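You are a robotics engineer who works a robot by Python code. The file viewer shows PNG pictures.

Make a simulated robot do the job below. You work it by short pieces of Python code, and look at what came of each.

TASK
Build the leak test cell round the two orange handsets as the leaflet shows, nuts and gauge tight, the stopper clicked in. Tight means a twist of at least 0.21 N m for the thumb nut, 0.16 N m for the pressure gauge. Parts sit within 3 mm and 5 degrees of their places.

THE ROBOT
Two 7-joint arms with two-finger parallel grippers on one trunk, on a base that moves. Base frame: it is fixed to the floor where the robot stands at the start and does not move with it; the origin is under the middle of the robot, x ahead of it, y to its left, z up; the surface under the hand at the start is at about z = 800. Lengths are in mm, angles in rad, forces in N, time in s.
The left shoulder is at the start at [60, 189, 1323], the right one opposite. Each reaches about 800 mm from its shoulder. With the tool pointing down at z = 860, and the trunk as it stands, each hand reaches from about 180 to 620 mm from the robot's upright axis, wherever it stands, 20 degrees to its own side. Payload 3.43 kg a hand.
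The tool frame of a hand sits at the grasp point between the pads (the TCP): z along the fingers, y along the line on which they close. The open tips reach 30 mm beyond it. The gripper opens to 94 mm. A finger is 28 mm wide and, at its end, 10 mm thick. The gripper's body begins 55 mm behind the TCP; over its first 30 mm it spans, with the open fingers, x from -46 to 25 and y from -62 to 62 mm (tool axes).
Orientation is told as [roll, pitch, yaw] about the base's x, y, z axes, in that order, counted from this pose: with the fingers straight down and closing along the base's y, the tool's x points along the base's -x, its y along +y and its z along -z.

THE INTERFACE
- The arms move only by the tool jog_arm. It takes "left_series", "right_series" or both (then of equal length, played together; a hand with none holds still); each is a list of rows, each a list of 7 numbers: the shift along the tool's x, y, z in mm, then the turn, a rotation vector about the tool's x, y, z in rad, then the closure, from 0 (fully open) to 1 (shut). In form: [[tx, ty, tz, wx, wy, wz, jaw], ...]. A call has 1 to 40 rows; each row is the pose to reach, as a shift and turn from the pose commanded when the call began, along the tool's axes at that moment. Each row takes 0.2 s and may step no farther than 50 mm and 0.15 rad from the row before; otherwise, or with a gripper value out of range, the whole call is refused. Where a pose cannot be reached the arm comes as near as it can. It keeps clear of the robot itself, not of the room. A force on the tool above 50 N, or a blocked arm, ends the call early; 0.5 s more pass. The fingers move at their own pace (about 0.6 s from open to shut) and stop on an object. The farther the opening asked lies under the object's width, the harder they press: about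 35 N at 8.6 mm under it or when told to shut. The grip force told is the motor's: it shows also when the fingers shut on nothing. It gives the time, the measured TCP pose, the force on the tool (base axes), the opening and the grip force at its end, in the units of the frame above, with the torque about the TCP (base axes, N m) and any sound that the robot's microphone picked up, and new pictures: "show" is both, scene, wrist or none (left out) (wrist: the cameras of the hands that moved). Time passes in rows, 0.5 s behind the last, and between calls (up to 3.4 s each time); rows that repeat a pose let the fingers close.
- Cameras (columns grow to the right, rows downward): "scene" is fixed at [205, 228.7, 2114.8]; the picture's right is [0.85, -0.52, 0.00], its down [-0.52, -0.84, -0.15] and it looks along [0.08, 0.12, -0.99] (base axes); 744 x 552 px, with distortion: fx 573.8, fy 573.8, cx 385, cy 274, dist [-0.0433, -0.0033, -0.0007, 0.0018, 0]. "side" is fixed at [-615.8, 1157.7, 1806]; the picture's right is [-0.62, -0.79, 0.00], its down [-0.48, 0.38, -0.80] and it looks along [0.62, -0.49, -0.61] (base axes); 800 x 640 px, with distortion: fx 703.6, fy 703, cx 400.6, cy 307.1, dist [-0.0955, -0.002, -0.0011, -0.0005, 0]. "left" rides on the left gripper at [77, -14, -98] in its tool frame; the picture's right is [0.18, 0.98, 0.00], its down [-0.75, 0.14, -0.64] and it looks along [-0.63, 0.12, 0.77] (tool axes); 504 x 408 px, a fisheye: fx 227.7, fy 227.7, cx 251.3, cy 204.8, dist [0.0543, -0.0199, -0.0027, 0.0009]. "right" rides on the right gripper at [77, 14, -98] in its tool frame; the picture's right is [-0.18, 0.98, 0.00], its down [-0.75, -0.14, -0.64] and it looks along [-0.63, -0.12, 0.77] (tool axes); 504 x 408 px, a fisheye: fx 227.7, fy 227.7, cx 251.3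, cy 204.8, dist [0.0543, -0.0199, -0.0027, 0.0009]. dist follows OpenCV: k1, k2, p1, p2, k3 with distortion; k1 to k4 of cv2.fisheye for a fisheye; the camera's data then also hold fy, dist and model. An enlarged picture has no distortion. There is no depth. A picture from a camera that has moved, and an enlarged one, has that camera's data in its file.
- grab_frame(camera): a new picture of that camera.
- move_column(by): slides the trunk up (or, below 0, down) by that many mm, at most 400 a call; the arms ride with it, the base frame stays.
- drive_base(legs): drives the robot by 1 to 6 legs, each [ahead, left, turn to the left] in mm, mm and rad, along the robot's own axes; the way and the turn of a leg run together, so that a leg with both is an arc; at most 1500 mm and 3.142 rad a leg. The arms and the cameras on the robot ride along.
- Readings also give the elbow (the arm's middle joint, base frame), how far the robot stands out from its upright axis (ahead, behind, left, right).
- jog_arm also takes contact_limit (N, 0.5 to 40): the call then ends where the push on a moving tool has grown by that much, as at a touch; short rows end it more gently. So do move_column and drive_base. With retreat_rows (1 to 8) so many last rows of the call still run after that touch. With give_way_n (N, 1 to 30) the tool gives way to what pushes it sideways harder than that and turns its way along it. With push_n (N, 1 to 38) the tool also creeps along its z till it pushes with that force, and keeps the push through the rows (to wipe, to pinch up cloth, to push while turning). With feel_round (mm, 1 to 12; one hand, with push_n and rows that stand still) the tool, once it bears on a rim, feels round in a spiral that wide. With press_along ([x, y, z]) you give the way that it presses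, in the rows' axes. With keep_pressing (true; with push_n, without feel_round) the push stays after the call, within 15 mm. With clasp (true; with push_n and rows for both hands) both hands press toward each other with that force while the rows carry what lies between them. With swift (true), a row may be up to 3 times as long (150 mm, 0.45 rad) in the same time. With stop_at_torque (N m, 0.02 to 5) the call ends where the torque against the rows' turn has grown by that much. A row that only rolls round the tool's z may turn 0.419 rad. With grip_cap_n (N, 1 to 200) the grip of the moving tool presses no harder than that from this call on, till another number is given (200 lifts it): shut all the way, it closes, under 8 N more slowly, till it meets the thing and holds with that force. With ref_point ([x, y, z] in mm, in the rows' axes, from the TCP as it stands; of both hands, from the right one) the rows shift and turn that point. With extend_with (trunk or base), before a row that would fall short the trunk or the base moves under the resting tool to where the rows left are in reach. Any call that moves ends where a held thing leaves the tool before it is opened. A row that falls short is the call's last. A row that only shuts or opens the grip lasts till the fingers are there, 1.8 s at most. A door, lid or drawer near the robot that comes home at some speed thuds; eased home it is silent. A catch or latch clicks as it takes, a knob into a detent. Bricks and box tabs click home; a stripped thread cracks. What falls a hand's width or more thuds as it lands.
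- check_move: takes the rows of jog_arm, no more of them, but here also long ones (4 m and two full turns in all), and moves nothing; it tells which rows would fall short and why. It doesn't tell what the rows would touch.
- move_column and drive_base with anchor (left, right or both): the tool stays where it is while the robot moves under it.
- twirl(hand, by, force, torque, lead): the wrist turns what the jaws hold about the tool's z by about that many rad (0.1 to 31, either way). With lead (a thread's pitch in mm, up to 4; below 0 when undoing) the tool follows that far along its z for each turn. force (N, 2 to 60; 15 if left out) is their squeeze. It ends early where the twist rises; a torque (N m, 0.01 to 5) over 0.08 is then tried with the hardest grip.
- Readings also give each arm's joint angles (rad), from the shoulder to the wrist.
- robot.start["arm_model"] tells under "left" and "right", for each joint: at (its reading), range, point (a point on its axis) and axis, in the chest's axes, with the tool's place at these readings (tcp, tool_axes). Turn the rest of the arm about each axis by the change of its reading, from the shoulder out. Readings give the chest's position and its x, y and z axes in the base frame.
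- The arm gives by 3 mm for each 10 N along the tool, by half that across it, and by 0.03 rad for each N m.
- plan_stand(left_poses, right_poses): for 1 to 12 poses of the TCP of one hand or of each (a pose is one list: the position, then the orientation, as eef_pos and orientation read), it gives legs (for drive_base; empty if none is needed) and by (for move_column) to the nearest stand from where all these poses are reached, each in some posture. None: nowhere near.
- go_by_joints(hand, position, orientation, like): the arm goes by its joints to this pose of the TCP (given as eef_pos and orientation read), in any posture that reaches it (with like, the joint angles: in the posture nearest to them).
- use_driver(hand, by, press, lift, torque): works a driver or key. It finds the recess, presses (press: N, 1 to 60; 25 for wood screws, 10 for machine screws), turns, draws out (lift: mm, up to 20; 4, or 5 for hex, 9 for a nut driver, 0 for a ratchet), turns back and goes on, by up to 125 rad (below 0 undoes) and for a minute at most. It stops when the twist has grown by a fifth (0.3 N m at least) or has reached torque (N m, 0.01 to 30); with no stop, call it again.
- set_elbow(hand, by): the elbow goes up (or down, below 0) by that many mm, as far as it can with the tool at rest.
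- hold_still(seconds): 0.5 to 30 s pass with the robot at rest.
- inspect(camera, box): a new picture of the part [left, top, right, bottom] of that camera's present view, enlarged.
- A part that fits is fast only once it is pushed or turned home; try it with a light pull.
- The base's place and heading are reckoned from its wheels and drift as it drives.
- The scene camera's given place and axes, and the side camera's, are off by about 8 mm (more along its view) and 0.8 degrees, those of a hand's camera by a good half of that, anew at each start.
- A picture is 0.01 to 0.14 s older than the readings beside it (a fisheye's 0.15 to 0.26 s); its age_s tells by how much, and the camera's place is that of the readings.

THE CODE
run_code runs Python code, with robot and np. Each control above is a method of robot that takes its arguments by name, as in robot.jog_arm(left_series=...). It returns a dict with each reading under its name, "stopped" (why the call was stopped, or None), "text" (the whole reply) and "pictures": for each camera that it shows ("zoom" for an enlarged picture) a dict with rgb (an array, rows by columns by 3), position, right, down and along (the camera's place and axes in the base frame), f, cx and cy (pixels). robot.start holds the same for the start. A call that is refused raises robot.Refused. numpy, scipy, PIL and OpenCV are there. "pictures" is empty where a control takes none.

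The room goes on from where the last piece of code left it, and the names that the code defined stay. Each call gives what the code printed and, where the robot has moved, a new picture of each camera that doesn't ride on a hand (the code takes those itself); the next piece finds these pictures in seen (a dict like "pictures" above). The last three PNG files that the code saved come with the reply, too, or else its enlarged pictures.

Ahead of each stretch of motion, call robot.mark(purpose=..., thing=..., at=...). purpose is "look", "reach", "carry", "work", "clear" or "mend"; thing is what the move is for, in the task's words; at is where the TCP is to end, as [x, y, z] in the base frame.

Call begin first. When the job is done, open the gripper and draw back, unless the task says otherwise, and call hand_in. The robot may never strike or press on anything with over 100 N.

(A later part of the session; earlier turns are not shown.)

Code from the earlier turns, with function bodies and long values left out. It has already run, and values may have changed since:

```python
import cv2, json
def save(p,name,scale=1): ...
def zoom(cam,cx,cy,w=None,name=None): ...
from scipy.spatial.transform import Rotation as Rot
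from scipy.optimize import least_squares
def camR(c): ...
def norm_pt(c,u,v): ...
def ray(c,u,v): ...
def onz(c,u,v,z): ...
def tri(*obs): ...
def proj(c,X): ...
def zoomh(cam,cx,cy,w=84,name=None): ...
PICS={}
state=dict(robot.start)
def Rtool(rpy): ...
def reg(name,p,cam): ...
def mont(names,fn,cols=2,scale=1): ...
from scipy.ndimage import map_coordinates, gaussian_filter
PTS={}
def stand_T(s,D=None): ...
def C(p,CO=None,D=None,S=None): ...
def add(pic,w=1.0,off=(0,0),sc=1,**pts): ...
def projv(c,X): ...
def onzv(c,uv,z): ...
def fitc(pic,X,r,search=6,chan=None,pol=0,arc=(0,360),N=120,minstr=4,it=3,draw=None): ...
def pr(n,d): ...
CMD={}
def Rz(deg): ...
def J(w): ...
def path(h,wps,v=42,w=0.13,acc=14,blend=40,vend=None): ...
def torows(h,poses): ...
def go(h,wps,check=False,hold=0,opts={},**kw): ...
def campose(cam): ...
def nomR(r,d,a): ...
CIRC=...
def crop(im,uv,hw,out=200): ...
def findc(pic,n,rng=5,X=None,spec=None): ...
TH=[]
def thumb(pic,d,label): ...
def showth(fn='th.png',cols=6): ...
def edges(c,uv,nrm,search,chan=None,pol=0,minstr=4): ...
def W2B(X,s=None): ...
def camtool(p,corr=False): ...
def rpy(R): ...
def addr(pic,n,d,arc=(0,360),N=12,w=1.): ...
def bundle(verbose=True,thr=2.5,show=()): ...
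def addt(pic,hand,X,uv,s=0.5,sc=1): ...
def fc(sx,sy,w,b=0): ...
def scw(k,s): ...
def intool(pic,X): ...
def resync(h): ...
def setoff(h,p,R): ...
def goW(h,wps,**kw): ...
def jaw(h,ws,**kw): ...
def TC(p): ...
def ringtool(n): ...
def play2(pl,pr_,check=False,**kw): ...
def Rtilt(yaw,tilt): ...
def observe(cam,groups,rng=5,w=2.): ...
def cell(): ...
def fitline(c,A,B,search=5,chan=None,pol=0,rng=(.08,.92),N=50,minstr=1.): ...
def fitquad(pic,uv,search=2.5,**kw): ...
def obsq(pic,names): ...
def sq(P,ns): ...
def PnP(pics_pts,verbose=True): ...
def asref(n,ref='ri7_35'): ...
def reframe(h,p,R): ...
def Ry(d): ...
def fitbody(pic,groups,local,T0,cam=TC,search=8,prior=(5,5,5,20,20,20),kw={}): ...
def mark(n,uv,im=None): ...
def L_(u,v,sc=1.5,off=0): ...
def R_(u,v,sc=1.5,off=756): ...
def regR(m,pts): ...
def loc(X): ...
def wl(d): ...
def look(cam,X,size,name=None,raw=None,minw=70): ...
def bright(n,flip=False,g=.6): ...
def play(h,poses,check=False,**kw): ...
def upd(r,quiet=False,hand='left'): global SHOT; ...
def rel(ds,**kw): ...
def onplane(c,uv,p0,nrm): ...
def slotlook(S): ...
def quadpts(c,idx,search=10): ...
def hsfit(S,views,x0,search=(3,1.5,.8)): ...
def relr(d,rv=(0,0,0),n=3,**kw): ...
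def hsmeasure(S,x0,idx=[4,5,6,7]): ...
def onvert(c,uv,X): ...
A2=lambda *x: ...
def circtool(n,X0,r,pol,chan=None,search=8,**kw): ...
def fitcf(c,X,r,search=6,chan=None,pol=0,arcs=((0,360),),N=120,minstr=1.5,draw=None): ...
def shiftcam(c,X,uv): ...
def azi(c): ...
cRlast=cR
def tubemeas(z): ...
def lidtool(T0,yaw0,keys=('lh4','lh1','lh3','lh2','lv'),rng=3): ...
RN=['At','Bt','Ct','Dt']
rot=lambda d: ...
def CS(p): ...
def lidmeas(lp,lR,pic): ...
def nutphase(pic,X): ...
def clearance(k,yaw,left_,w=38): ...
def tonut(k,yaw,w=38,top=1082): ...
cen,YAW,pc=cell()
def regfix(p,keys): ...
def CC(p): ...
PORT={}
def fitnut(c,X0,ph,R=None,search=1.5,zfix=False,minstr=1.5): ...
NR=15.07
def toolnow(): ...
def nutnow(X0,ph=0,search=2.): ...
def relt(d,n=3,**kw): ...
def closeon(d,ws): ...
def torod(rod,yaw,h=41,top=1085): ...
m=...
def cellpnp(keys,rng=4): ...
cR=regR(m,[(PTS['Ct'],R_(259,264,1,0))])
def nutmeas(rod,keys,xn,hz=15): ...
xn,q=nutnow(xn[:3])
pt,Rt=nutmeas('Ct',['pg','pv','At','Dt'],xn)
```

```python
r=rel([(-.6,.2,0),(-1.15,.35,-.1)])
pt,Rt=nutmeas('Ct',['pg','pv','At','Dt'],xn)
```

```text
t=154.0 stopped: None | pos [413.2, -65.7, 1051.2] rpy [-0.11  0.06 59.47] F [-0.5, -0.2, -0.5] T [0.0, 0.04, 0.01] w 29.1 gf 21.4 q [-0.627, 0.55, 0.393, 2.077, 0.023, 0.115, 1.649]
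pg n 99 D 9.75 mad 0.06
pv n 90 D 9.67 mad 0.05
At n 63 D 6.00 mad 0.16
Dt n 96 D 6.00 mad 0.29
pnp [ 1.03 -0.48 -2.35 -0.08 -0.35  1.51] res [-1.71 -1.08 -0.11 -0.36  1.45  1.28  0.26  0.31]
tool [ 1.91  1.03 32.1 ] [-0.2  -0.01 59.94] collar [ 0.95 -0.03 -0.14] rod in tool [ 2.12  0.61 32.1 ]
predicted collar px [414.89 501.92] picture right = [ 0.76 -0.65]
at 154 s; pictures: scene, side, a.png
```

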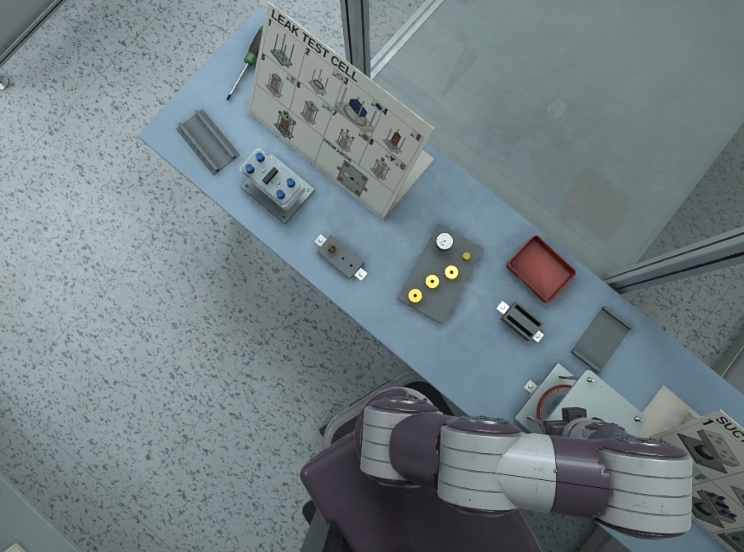

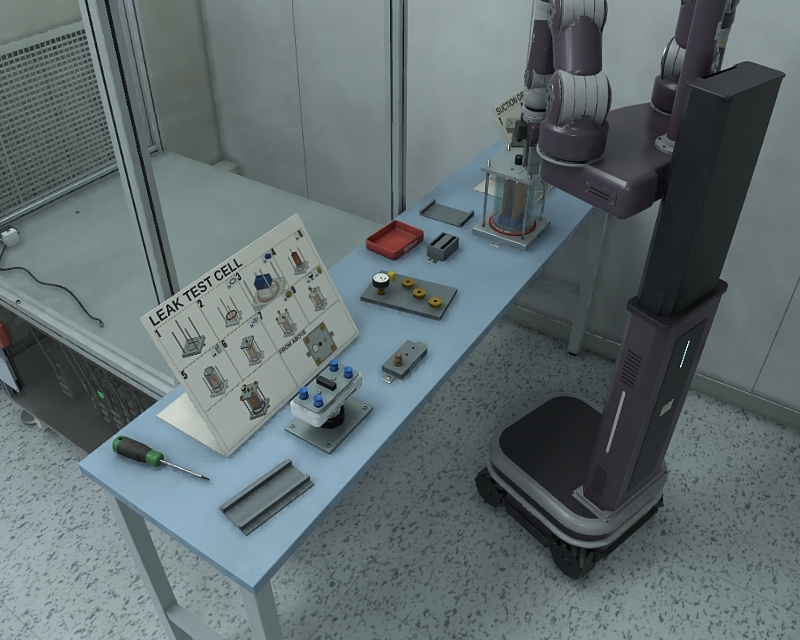

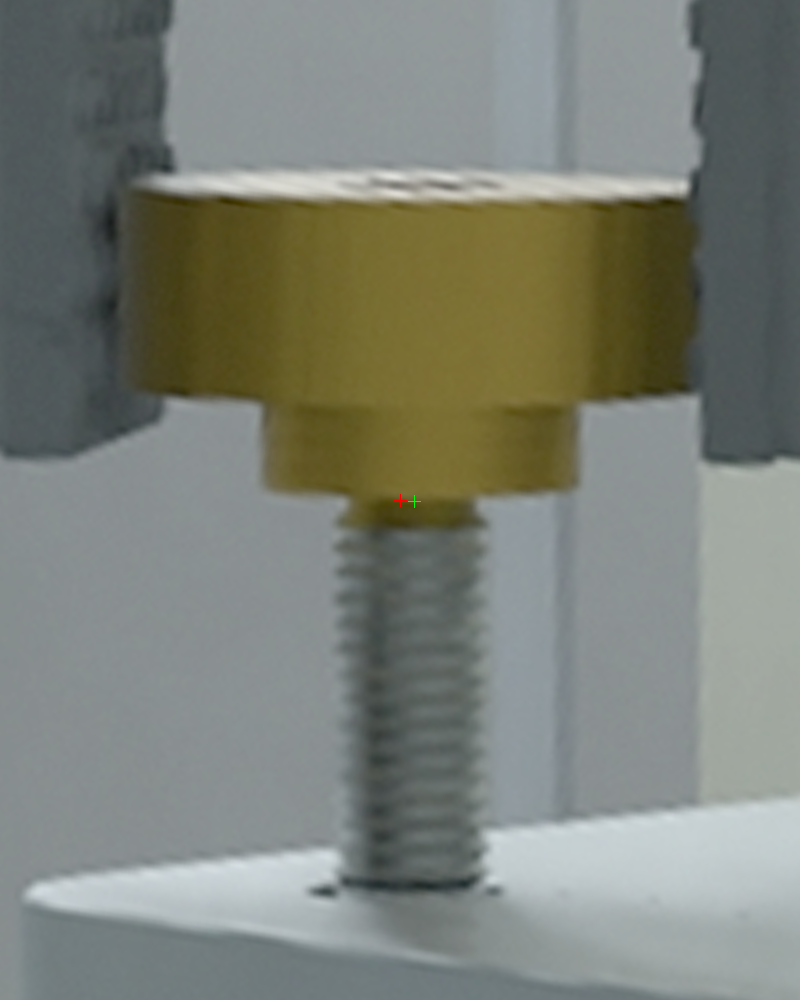

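```python
def turn(ang,ref=(0,0,0),shift=(0,0,0),step=.36,lead=0,jw=None,pre=0,**kw):
    c0,Rc,j0=CMD['left'];j=j0 if jw is None else jw;n_=int(np.ceil(abs(ang)/step))+1;w=np.ones(n_);w[0]=w[-1]=.5;A=np.r_[np.zeros(pre),np.cumsum(w)/w.sum()*ang];sh=Rc.T@wl(shift)
    rows=[[float(v) for v in np.r_[sh*min(1,(i+1)/2)+[0,0,lead*a_/2/np.pi],0,0,a_,j]] for i,a_ in enumerate(A)]
    if np.linalg.norm(ref)>0: kw['ref_point']=[float(v) for v in ref]
    z0=state['left_eef_pos'][2];q0=state['left_joint angles'];r=robot.jog_arm(left_series=rows,**kw);upd(r);q1=state['left_joint angles']
    got=ang if not r['stopped'] else (q0[6]+q0[4])-(q1[6]+q1[4])
    R1=Rc@Rot.from_rotvec([0,0,got]).as_matrix();p=c0+wl(shift)+Rc@np.array(ref,float)-R1@np.array(ref,float);p[2]=c0[2]+state['left_eef_pos'][2]-z0 if 'push_n' in kw else p[2]-lead*got/2/np.pi
    CMD['left']=[p,R1,j];return r
robot.mark(purpose='work',thing='first thumb nut',at=[float(v) for v in PTS['Ct']+[0,0,13]])
r=turn(4.19,ref=(1.43,0,0),shift=(-.75,0,0),step=.3,pre=2,push_n=4,stop_at_torque=.12)
print(r['text'][-400:])
xn,q=nutnow(xn[:3]);showth();save(campose('left'),'b.png',1.5)
def rightview(X,fn='a.png'):
    m=look('right',X+[0,0,5],30,minw=24);c=dict(cRlast,f=PICS[m]['f'],cx=PICS[m]['cx'],cy=PICS[m]['cy'],rgb=PICS[m]['rgb'])
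    e=np.cross(X-c['position'],[0,0,1]);e/=np.linalg.norm(e)
    M=cv2.getAffineTransform(projv(c,[X,X+e*10,X+[0,0,10]]).astype(np.float32),np.float32([[400,500],[600,500],[400,300]]))
    im=cv2.warpAffine(bright(m),M,(800,1000),flags=cv2.INTER_CUBIC);cv2.drawMarker(im,(400,500),(255,0,0),0,12)
    s=look('side',X,30,minw=30);mont([im,s],fn,2);return m,s
rightview(PTS['Ct'])
```

```text
t=157.8 stopped: None | pos [411.8, -67.8, 1035.8] rpy [  0.06   0.17 179.34] F [1.1, -3.8, -0.4] T [-0.04, -0.01, 0.06] w 29.2 gf 21.4 q [-0.637, 0.525, 0.532, 1.977, 0.016, 0.101, -2.524]
1.257, 0.059, 1.52, 1.415, 0.759, 0.89, -3.0]
right_elbow: [218.7, -423.6, 1441.0]
left joints allow a turn about the tool's z of: [0.524, -5.934]
trunk travel left (down, up): [-893.0, 97.0]
robot x, y, heading: [110.5, -71.7, -0.009]
stands out: [405.0, 252.0, 278.0, 481.0]
chest position: [112.1, -76.2, 1320.4]
chest axes: [[1.0, -0.0065, -0.0011], [0.0065, 1.0, 0.0018], [0.0011, -0.0018, 1.0]]
nut [ 1.52 -0.05 17.83 -0.4  15.07] n 31 mad 0.15
at 158 s; pictures: scene, side, th.png, b.png, a.png
```

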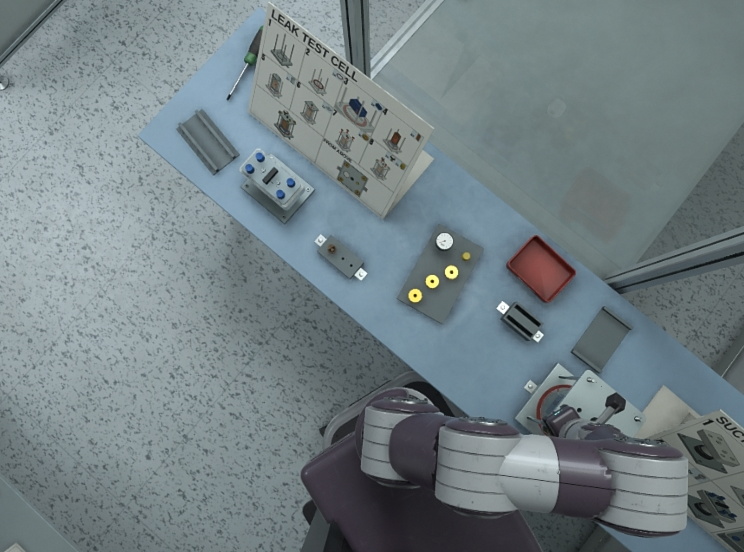

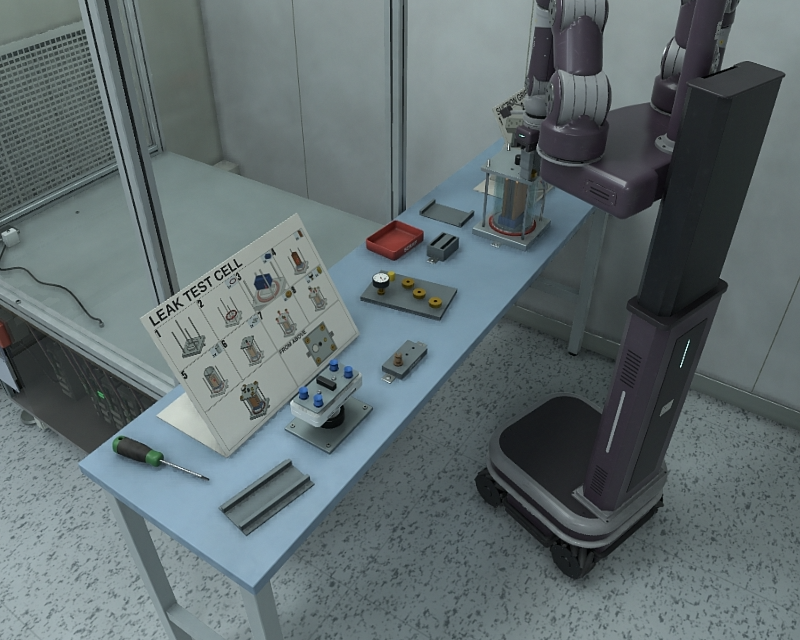

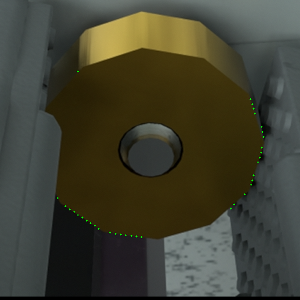

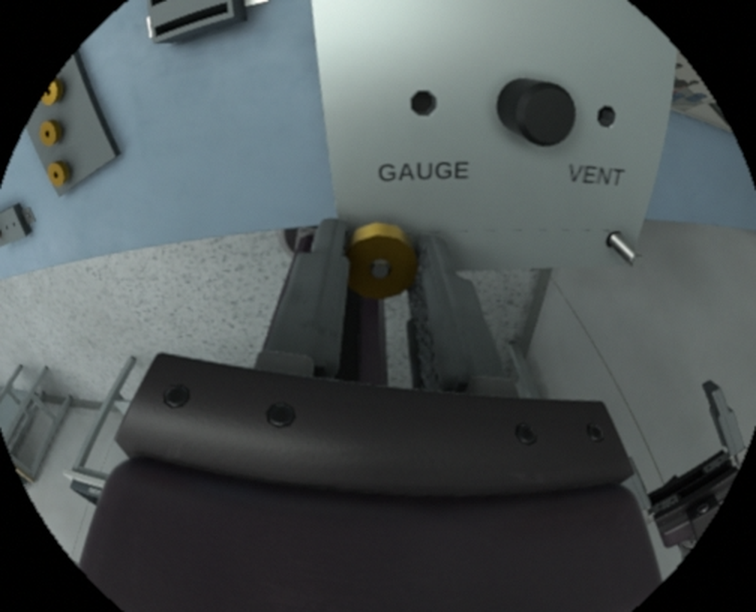

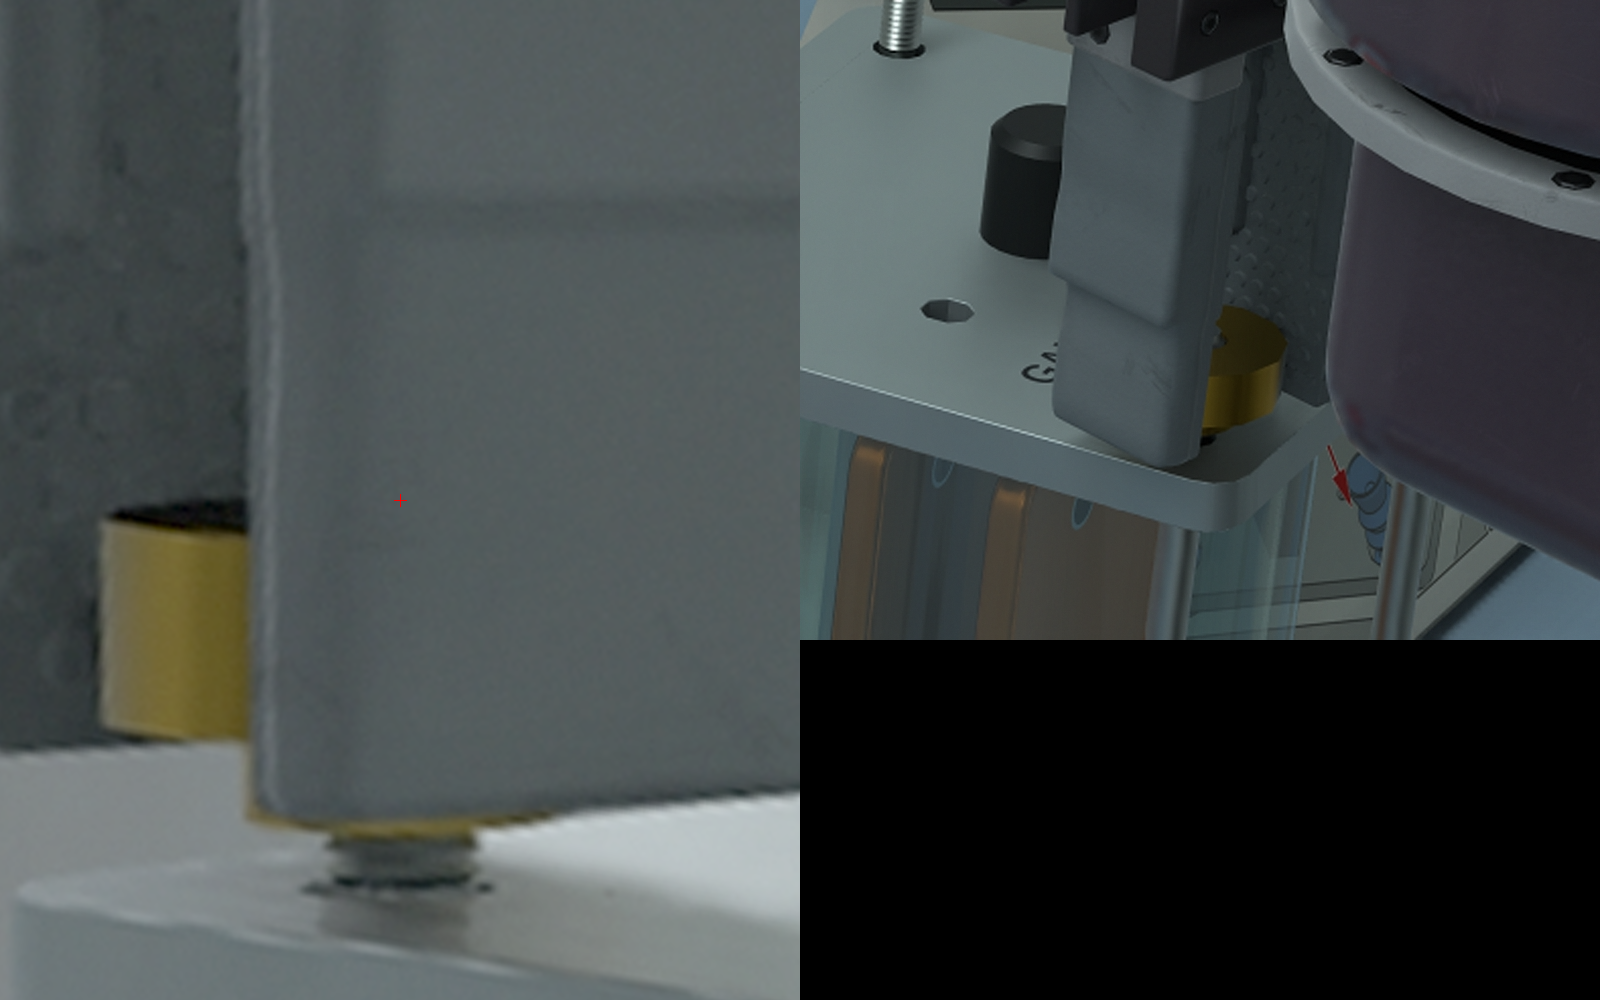

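```python
sh=(CMD['left'][1]@np.array([1.43,0,0])+[.1,-.5,0])@Ry(YAW)
r=turn(-5.236,shift=sh,step=.41,jw=J(37.5),pre=2)
xn,q=nutnow([0,0,17.5]);showth()
pt,Rt=cellpnp(['pg','pv','Dt']);TH.clear();print(loc(pt)-loc(PTS['Ct']),rpy(Rt),'nut top',loc(pt+Rt@xn[:3])-loc(PTS['Ct']))
rightview(PTS['Ct'])
```

```text
t=161.7 stopped: None | pos [411.9, -67.7, 1035.7] rpy [ -0.06   0.   119.69] F [0.3, 0.2, 0.4] T [0.01, 0.04, 0.01] w 37.2 gf 0.0 q [-0.639, 0.541, 0.51, 1.986, -0.005, 0.103, 2.738]
nut [ 4.33 -2.01 10.17 -0.31 15.07] n 25 mad 0.17
pg n 82 D 9.72 mad 0.04
Traceback (most recent call last):
  File "code83", line 5, in <module>
    pt,Rt=cellpnp(['pg','pv','Dt']);TH.clear();print(loc(pt)-loc(PTS['Ct']),rpy(Rt),'nut top',loc(pt+Rt@xn[:3])-loc(PTS['Ct']))
          ~~~~~~~^^^^^^^^^^^^^^^^^^
  File "code78", line 6, in cellpnp
    q=look('left',PTS[k_],16,minw=36)
  File "code40", line 10, in look
    reg(name,robot.inspect(camera=cam,box=box)['pictures']['zoom'],cam); return name
             ~~~~~~~~~~~~~^^^^^^^^^^^^^^^^^^^^
Refused: -5 is not a number from 0 to 408
at 162 s; pictures: scene, side, th.png
```

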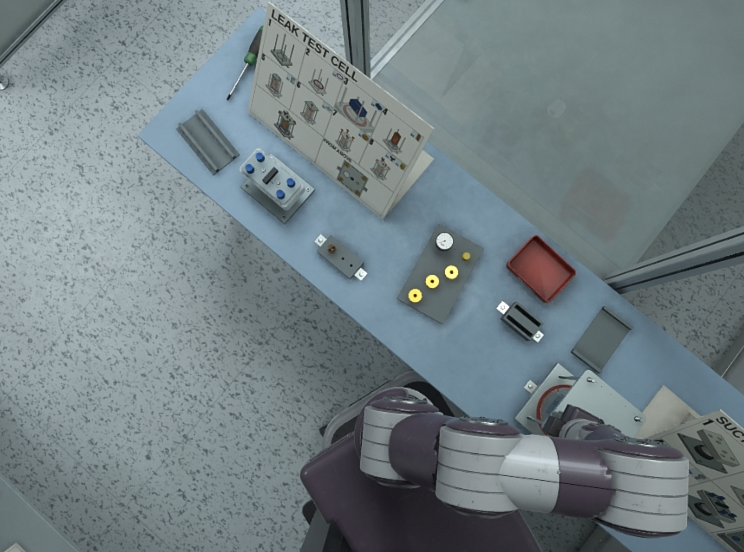

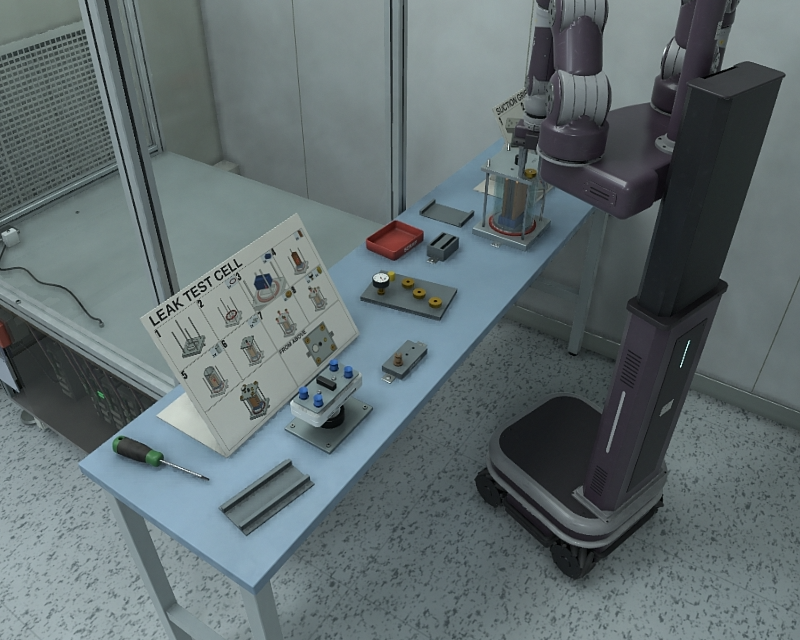

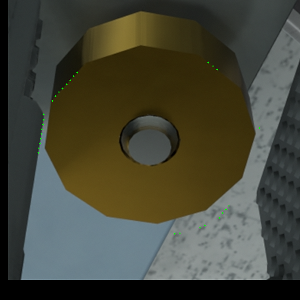

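```python
def fitnut(c,X0,ph,R=None,search=1.5,zfix=False,minstr=1.5):
    x=np.r_[X0,ph,NR].astype(float);im=bright(c['rgb']).copy();c=dict(c,rgb=im.copy())
    def model(x):
        a=np.radians(x[3]+30*np.arange(12));nn=np.c_[np.cos(a),np.sin(a),0*a];t=np.c_[-np.sin(a),np.cos(a),0*a];s=np.linspace(-3,3,9)
        return (x[:3]+nn[:,None]*x[4]*np.cos(np.pi/12)+t[:,None]*s[None,:,None]).reshape(-1,3),np.repeat(nn,9,0),np.repeat(t,9,0)
    g=np.sqrt(sum(gaussian_filter(im[...,k].astype(float),2,order=o)**2 for k in range(3) for o in((0,1),(1,0))));g=np.sqrt(g)
    pm=c['f']/np.linalg.norm(x[:3]-c['position']);gr=np.arange(-4*pm,4*pm,2.);S=np.stack(np.meshgrid(gr,gr),-1).reshape(-1,1,2);best=(-1,)
    for p_ in np.arange(-15,15,5.):
        uv=projv(c,model(np.r_[x[:3],ph+p_,NR])[0])+S;sc_=map_coordinates(g,[uv[...,1],uv[...,0]],order=1).mean(1)
        if sc_.max()>best[0]: best=(sc_.max(),p_,S[sc_.argmax(),0])
    x[:3]=onz(c,*(projv(c,x[:3])[0]+best[2]),x[2]);x[3]+=best[1]
    for it in range(3):
        P,nn,t=model(x);uv=projv(c,P);tg=projv(c,P+.01*t)-uv;nr=np.c_[tg[:,1],-tg[:,0]];nr/=np.linalg.norm(nr,axis=1)[:,None]
        e,ok=edges(c,uv,nr,(6,3.5,2.5)[it],None,0,minstr)
        s=least_squares(lambda y:np.r_[((projv(c,model(y)[0])-e)*nr).sum(1)[ok],(y[2]-X0[2])*(30 if zfix else .01),(y[4]-NR)*(.01 if zfix else 300)],x,loss='cauchy',f_scale=.6);x=s.x
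    TH.append(crop(mark(None,e[ok],im),projv(c,x[:3])[0],20*pm,300)[0]);print('nut',x,'n',int((np.abs(s.fun)<1).sum()),'mad %.2f'%np.median(np.abs(s.fun)));return x
def nutnow(X0,ph=0):
    pt,Rt=toolnow();q=look('left',pt+Rt@np.array(X0,float),44,minw=36);return fitnut(TC(q),X0,ph),q
xn,q=nutnow([0,0,17.5]);showth()
m,s=rightview(PTS['Ct'])
def nutside(rod,s=None,z=-2):
    s=s or look('side',PTS[rod],30,minw=30);c=CS(s);x=fitnut(c,PTS[rod]+[0,0,z],0,zfix=True);h=onvert(c,projv(c,x[:3])[0],PTS[rod]);print('nut top vs rod top',h,'phase',x[3]%30);return h,x[3]%30
nutside('Ct',s);showth('c.png')
```

```text
nut [ 0.5  -1.33 18.38 -0.32 15.07] n 108 mad 0.08
nut [ 413.75  -66.27 1016.52   -0.03   15.04] n 101 mad 0.12
nut top vs rod top [-0.04 -0.03 -1.66] phase 29.973092590905672
at 162 s; pictures: th.png, a.png, c.png
```

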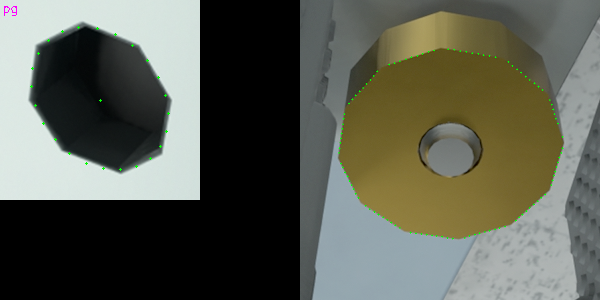

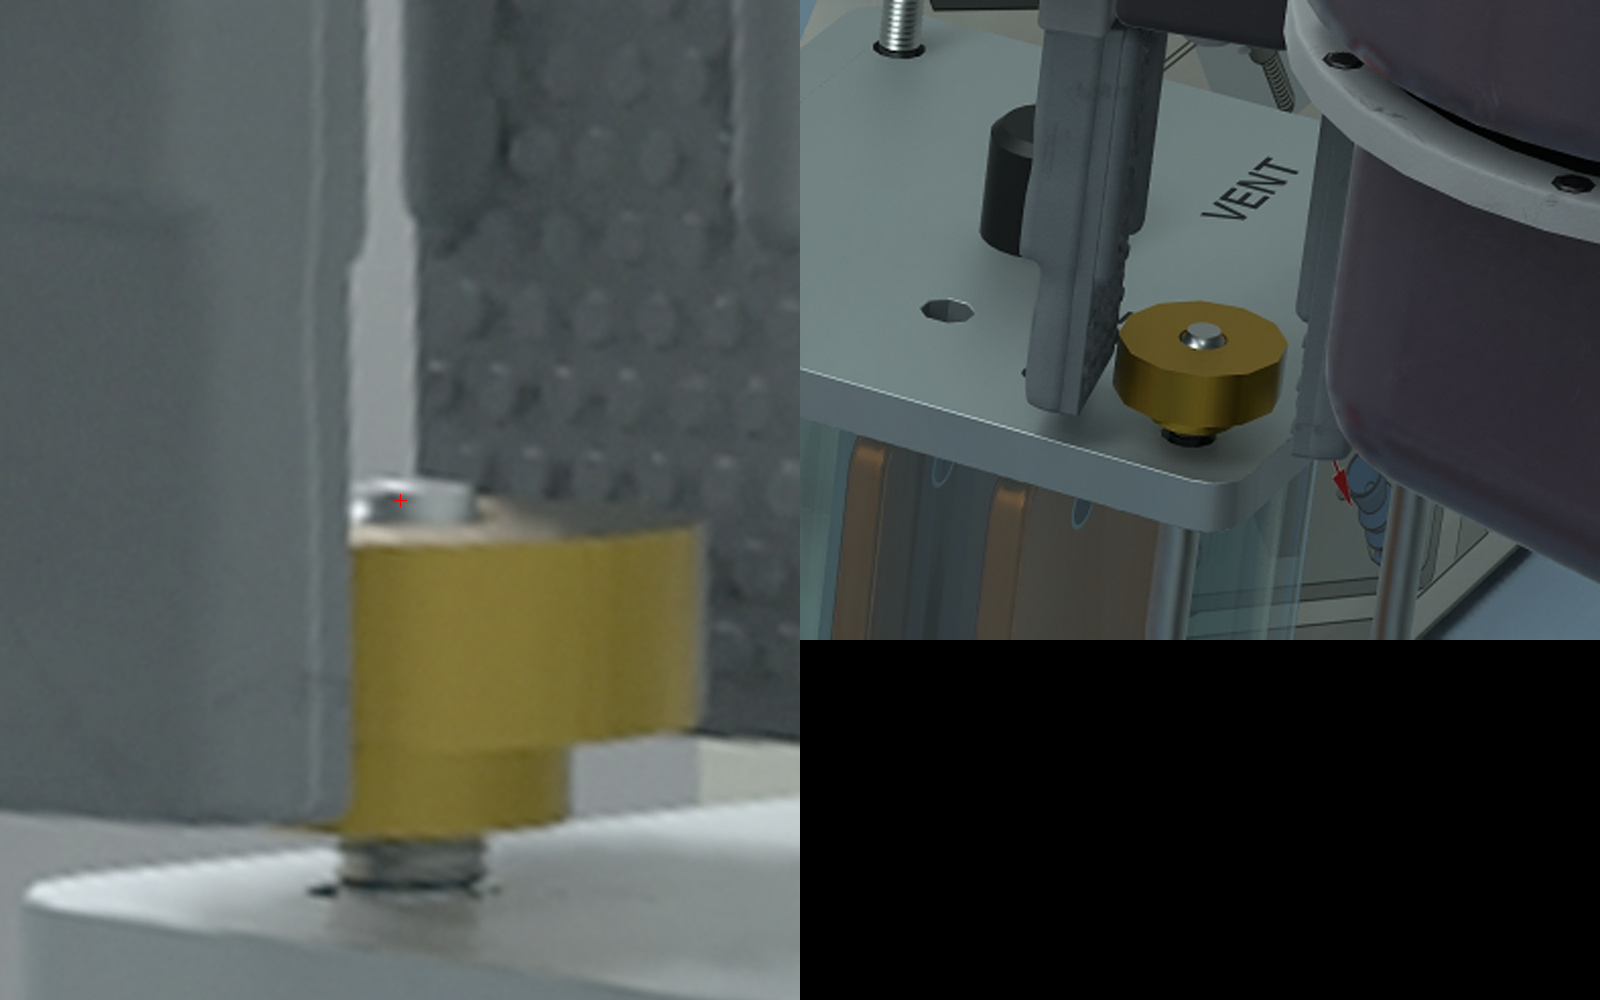

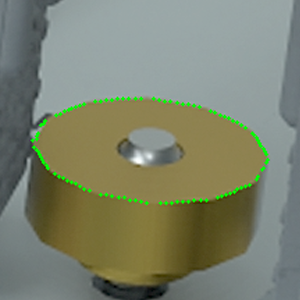

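```python
r=closeon((.4,-1.0,0),[33,25.5])
def twirl(by,**kw):
    z0=state['left_eef_pos'][2];y0=state['left_orientation'][2]
    r=robot.twirl(hand='left',by=by,**kw);upd(r);print([l for l in r['text'].split('\n') if ':' not in l or l.split(':')[0] not in robot.start])
    CMD['left']=[CMD['left'][0]+[0,0,state['left_eef_pos'][2]-z0],Ry(np.degrees(state['left_orientation'][2]-y0))@CMD['left'][1],J(state['left_grip_width'])];return r
r=twirl(12.57,force=15,torque=.08,lead=1.25)
xn,q=nutnow([0,0,18.4]);m,s=rightview(PTS['Ct']);nutside('Ct',s,-4);showth()
```

```text
t=162.2 stopped: None | pos [413.0, -67.6, 1035.1] rpy [ -0.11  -0.23 119.69] F [-0.1, -0.8, -0.5] T [-0.02, -0.02, 0.02] w 28.4 gf 11.9 q [-0.635, 0.543, 0.508, 1.981, -0.014, 0.11, 2.745]
t=187.5 stopped: None | pos [412.4, -67.6, 1031.1] rpy [ -0.06  -0.11 -61.02] F [0.1, 0.4, -0.7] T [0.03, -0.01, 0.02] w 44.3 gf 0.0 q [-0.632, 0.548, 0.517, 1.974, 0.04, 0.099, -0.466]
    {'left_mean force': [0.12, 0.98, -0.66], 'fingers rolled': 12.566, 'strokes': 5}
['left_mean force: [0.12, 0.98, -0.66]', 'right_mean force: [-0.08, 0.03, 0.02]', 'fingers rolled: 12.566', 'strokes: 5']
nut [-0.04 -0.4  18.2  -7.68 15.07] n 110 mad 0.14
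nut [ 413.12  -65.55 1014.52    7.09   15.02] n 109 mad 0.11
nut top vs rod top [-0.06 -0.05 -4.13] phase 7.0896083523648565
at 188 s; pictures: scene, side, a.png, th.png
```

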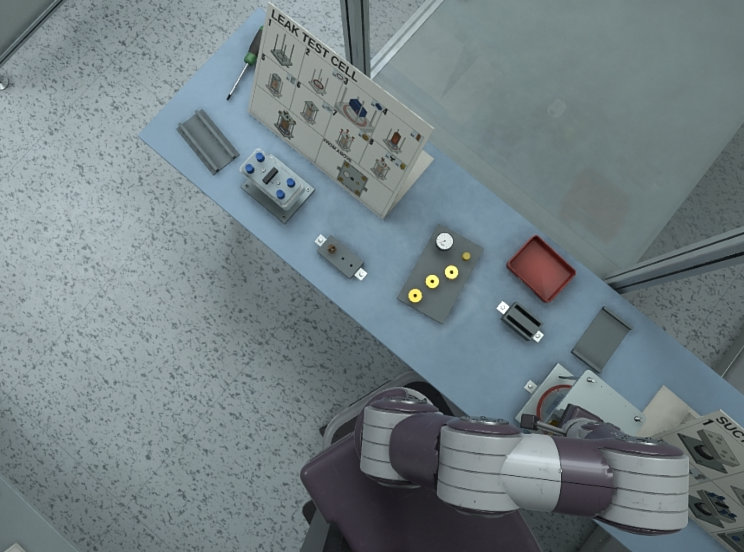

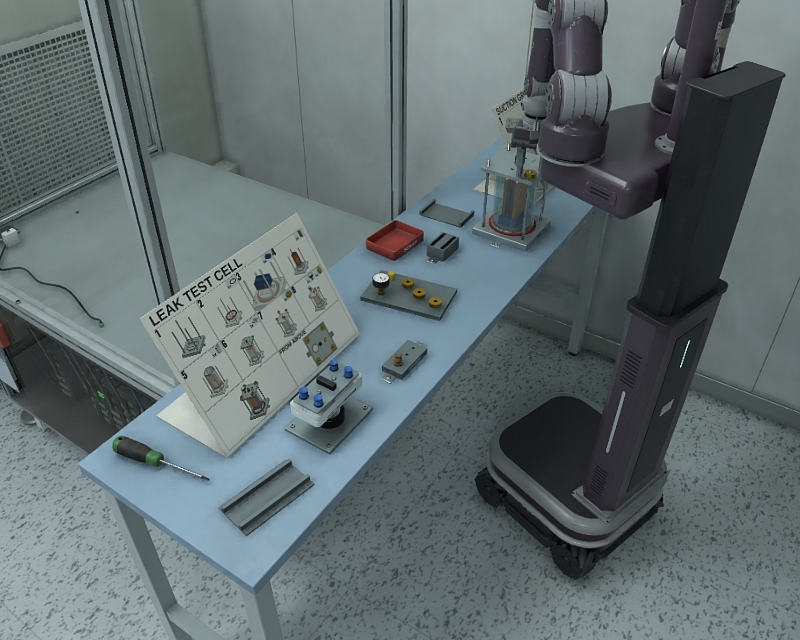

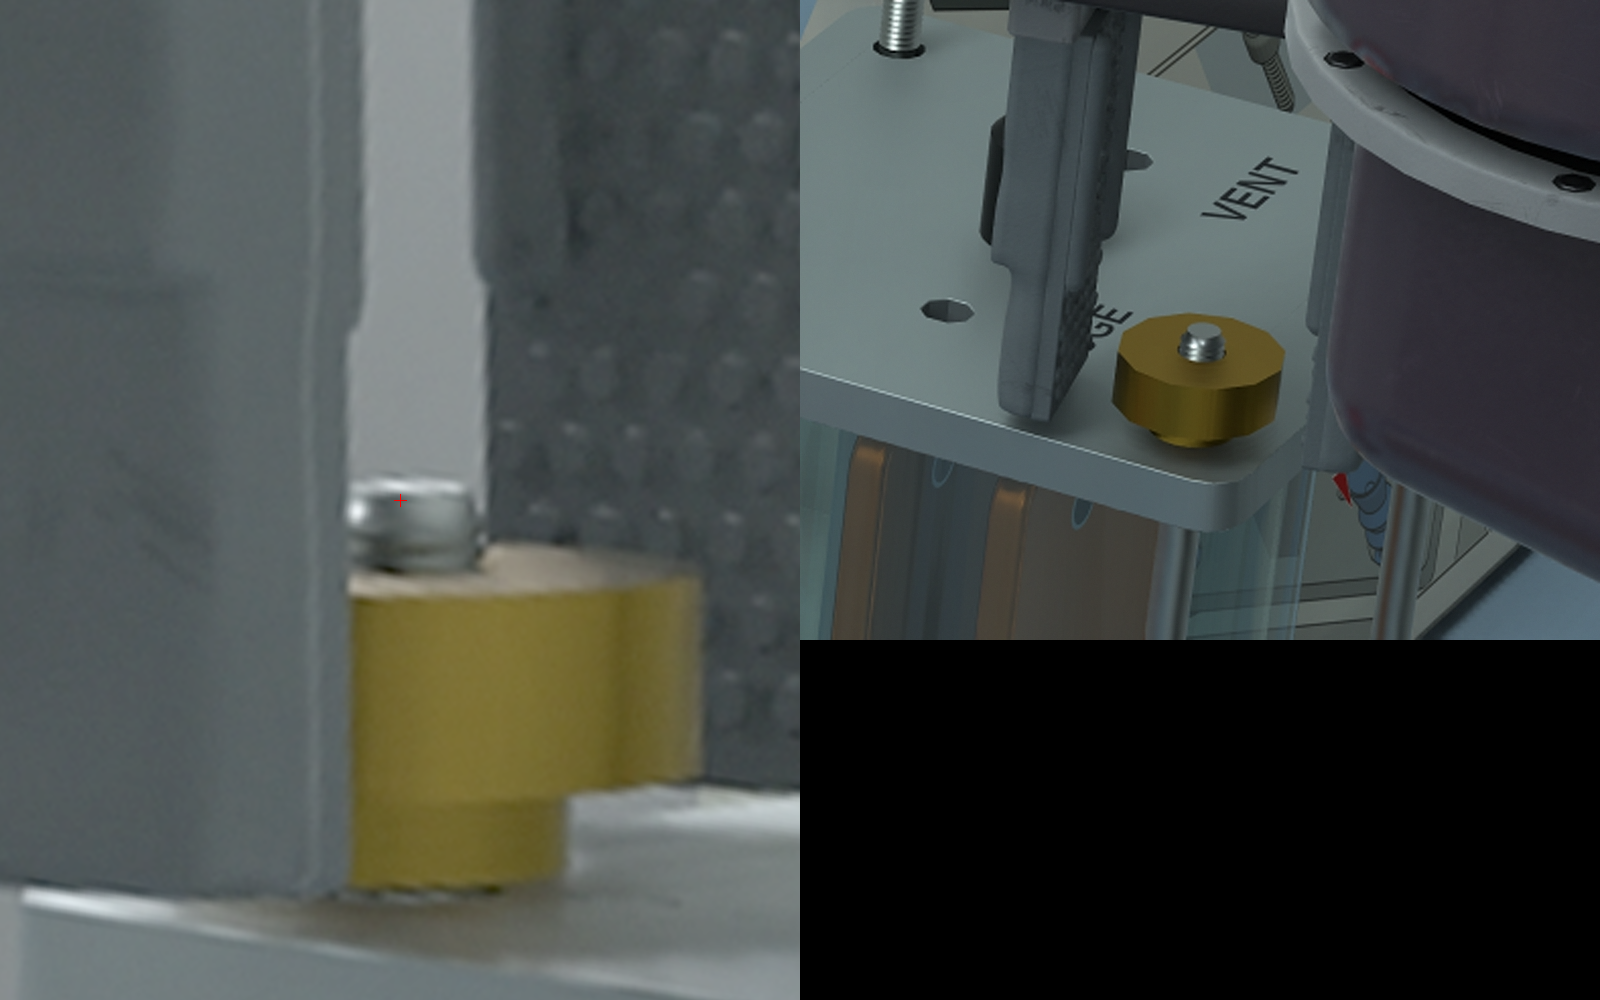

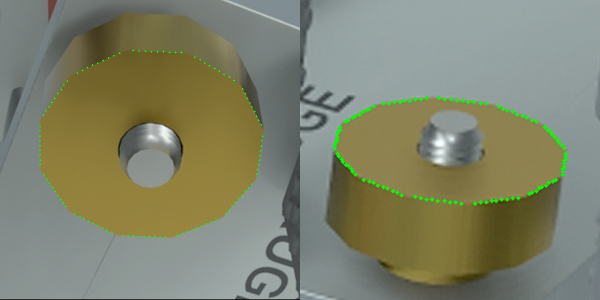

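```python
r=twirl(9.4,force=15,torque=.30,lead=1.25)
xn,q=nutnow([0,0,18.4]);m,s=rightview(PTS['Ct']);nutside('Ct',s,-5);showth()
m=look('right',[PTS[q] for q in RN],45);save(bright(m,True),'b.png',1.5)
```

```text
t=212.3 stopped: None | pos [413.3, -66.2, 1030.8] rpy [ -0.63  -0.29 -59.42] F [-0.3, 0.3, 0.1] T [-0.02, 0.02, 0.0] w 42.5 gf 0.1 q [-0.627, 0.496, 0.614, 1.908, 0.096, 0.122, -0.501]
    {'left_mean force': [-0.46, -0.14, -0.32], 'fingers rolled': 9.407, 'strokes': 5}
['left_mean force: [-0.46, -0.14, -0.32]', 'right_mean force: [-0.16, 0.08, 0.03]', 'fingers rolled: 9.407', 'strokes: 5']
nut [-0.04  0.44 19.04 -7.96 15.07] n 109 mad 0.32
nut [ 412.02  -64.22 1013.52    8.98   14.99] n 104 mad 0.13
nut top vs rod top [-0.05 -0.04 -5.99] phase 8.976299202449024
at 212 s; pictures: scene, side, a.png, th.png, b.png
```

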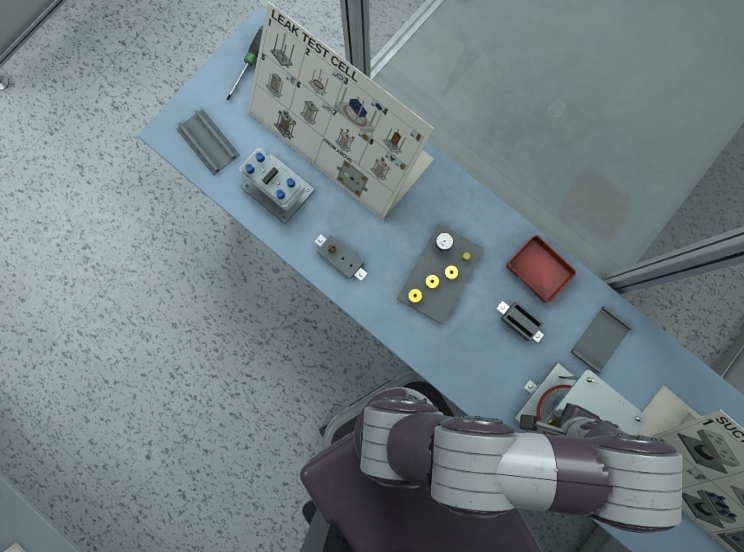

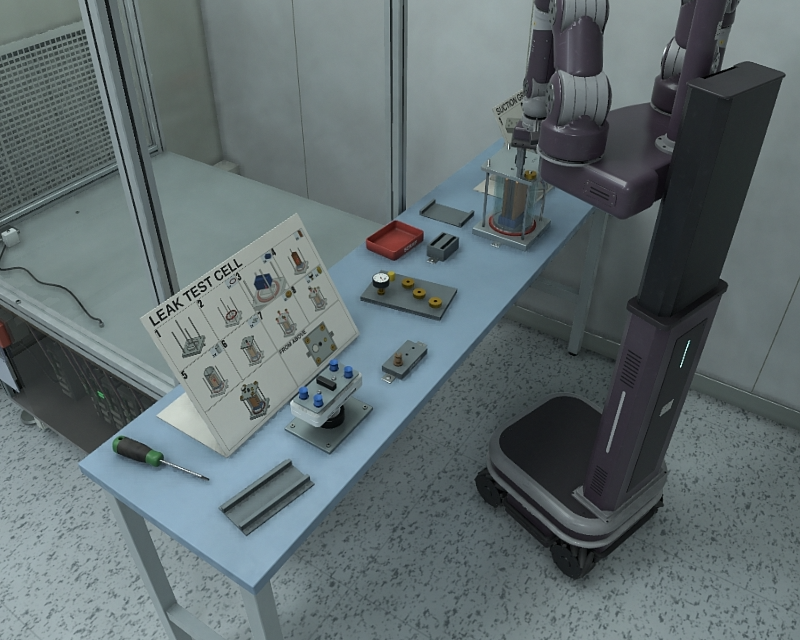

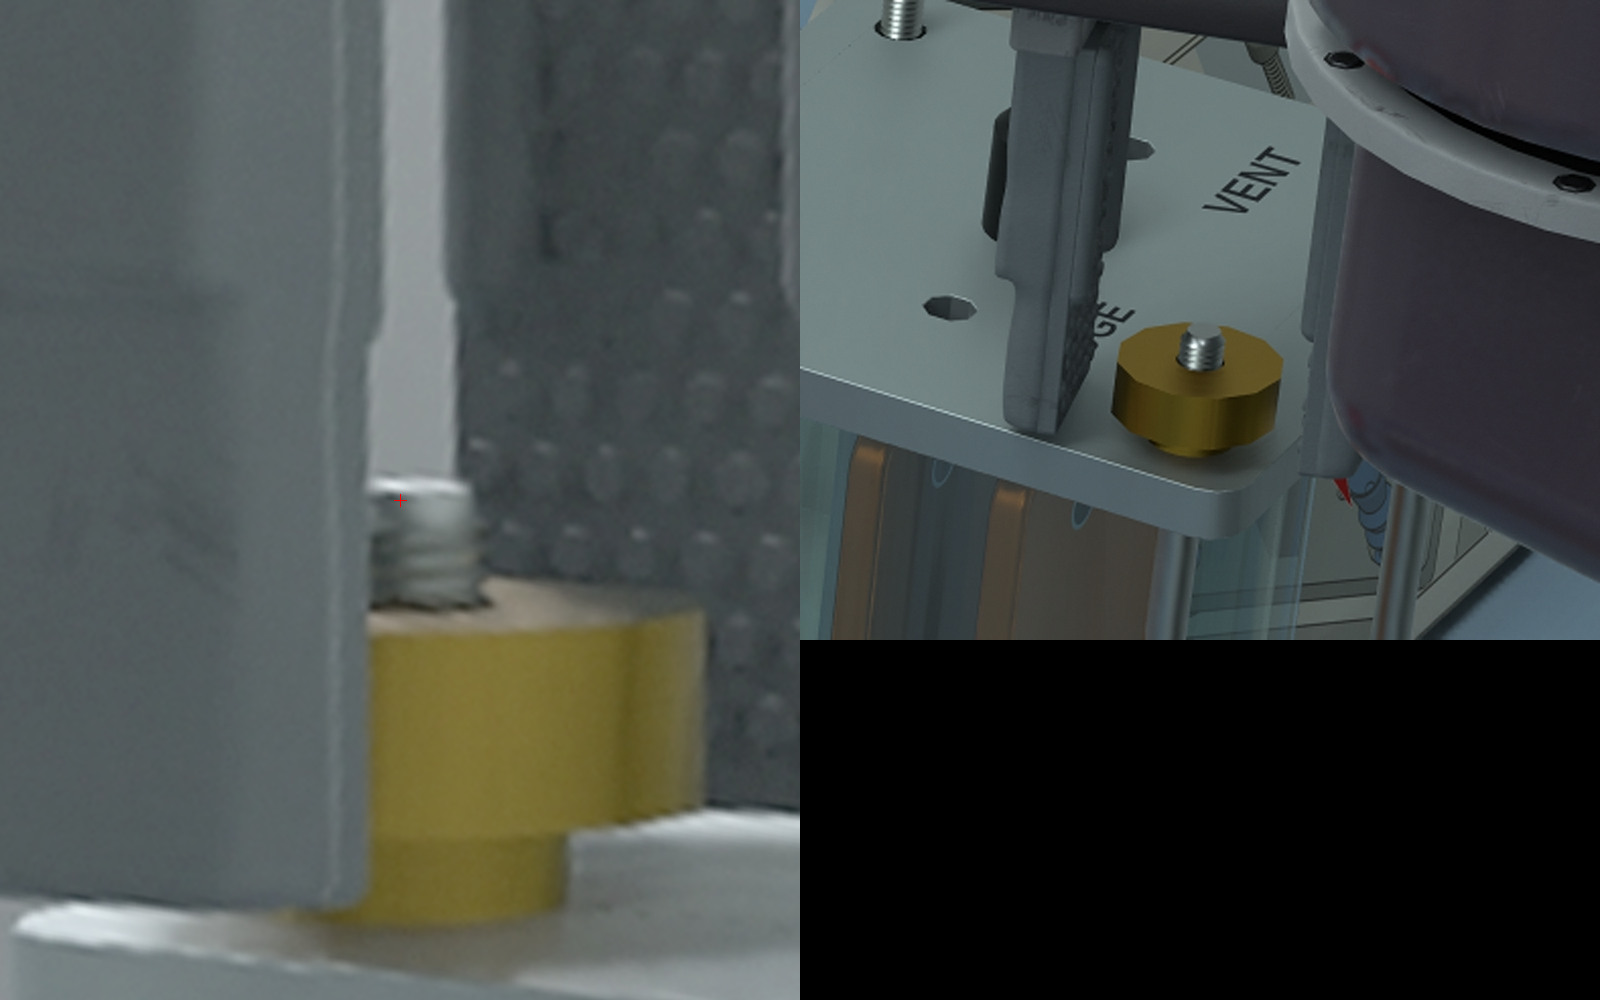

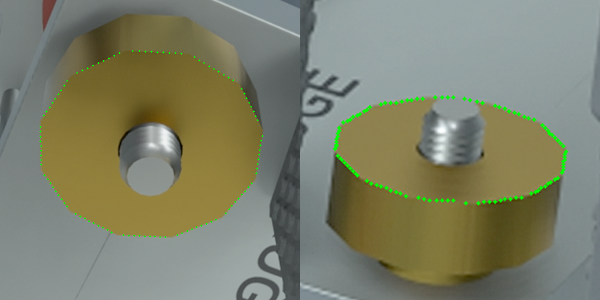

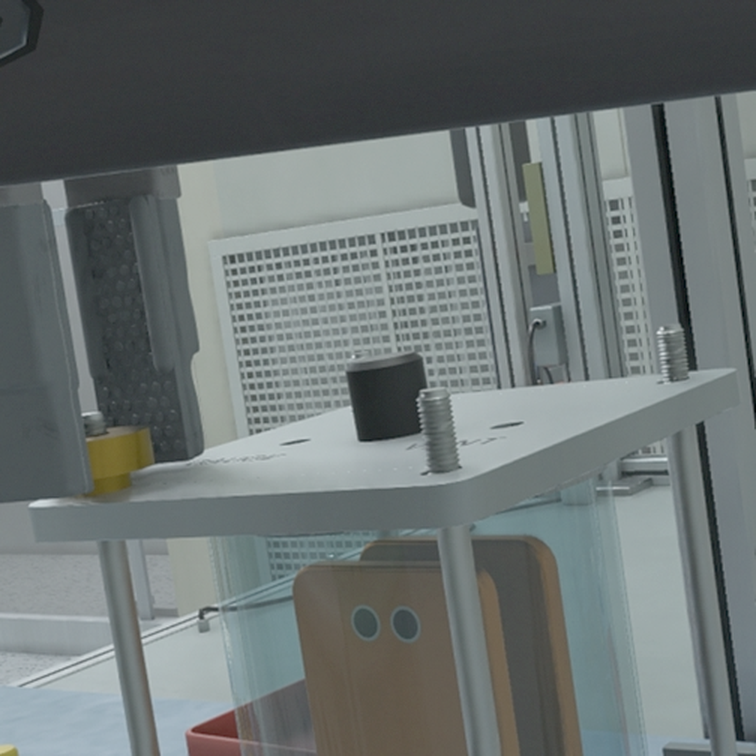

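```python
robot.mark(purpose='mend',thing='first thumb nut',at=[float(v) for v in PTS['Ct']+[0,0,13]])
r=turn(-3.3,step=.33,lead=1.25,jw=J(25),pre=4)
def lidlevel():
    s=look('side',[PTS[q] for q in RN],50,minw=40);c=CS(s);o={}
    for q in('pg','pv'):
        d=fitcf(c,findc(s,q,3)['X'],4.62,4,None,1);thumb(s,d,q);o[q]=(round(float(onvert(c,d['uv'],PTS[q])[2]),2),d['n'])
    print('lid rise at',o);return s
s=lidlevel();nutside('Ct',None,-5.3);showth()
m=look('right',[PTS[q] for q in RN],45);mont([bright(m,True),bright('ri48_147',True)],'b.png',2,1.5);save(PICS[s],'a.png')
```

```text
t=216.0 stopped: None | pos [413.1, -67.5, 1032.5] rpy [  0.4    0.46 130.12] F [1.1, 2.6, -2.2] T [0.0, 0.02, -0.05] w 27.3 gf 10.0 q [-0.63, 0.84, 0.002, 2.281, 0.684, 0.016, 2.222]
lid rise at {'pg': (-0.02, 120), 'pv': (-0.31, 28)}
nut [ 413.27  -65.69 1013.22  -13.19   15.01] n 86 mad 0.16
nut top vs rod top [-0.04 -0.03 -5.33] phase 16.81489498951534
at 216 s; pictures: scene, side, th.png, b.png, a.png
```

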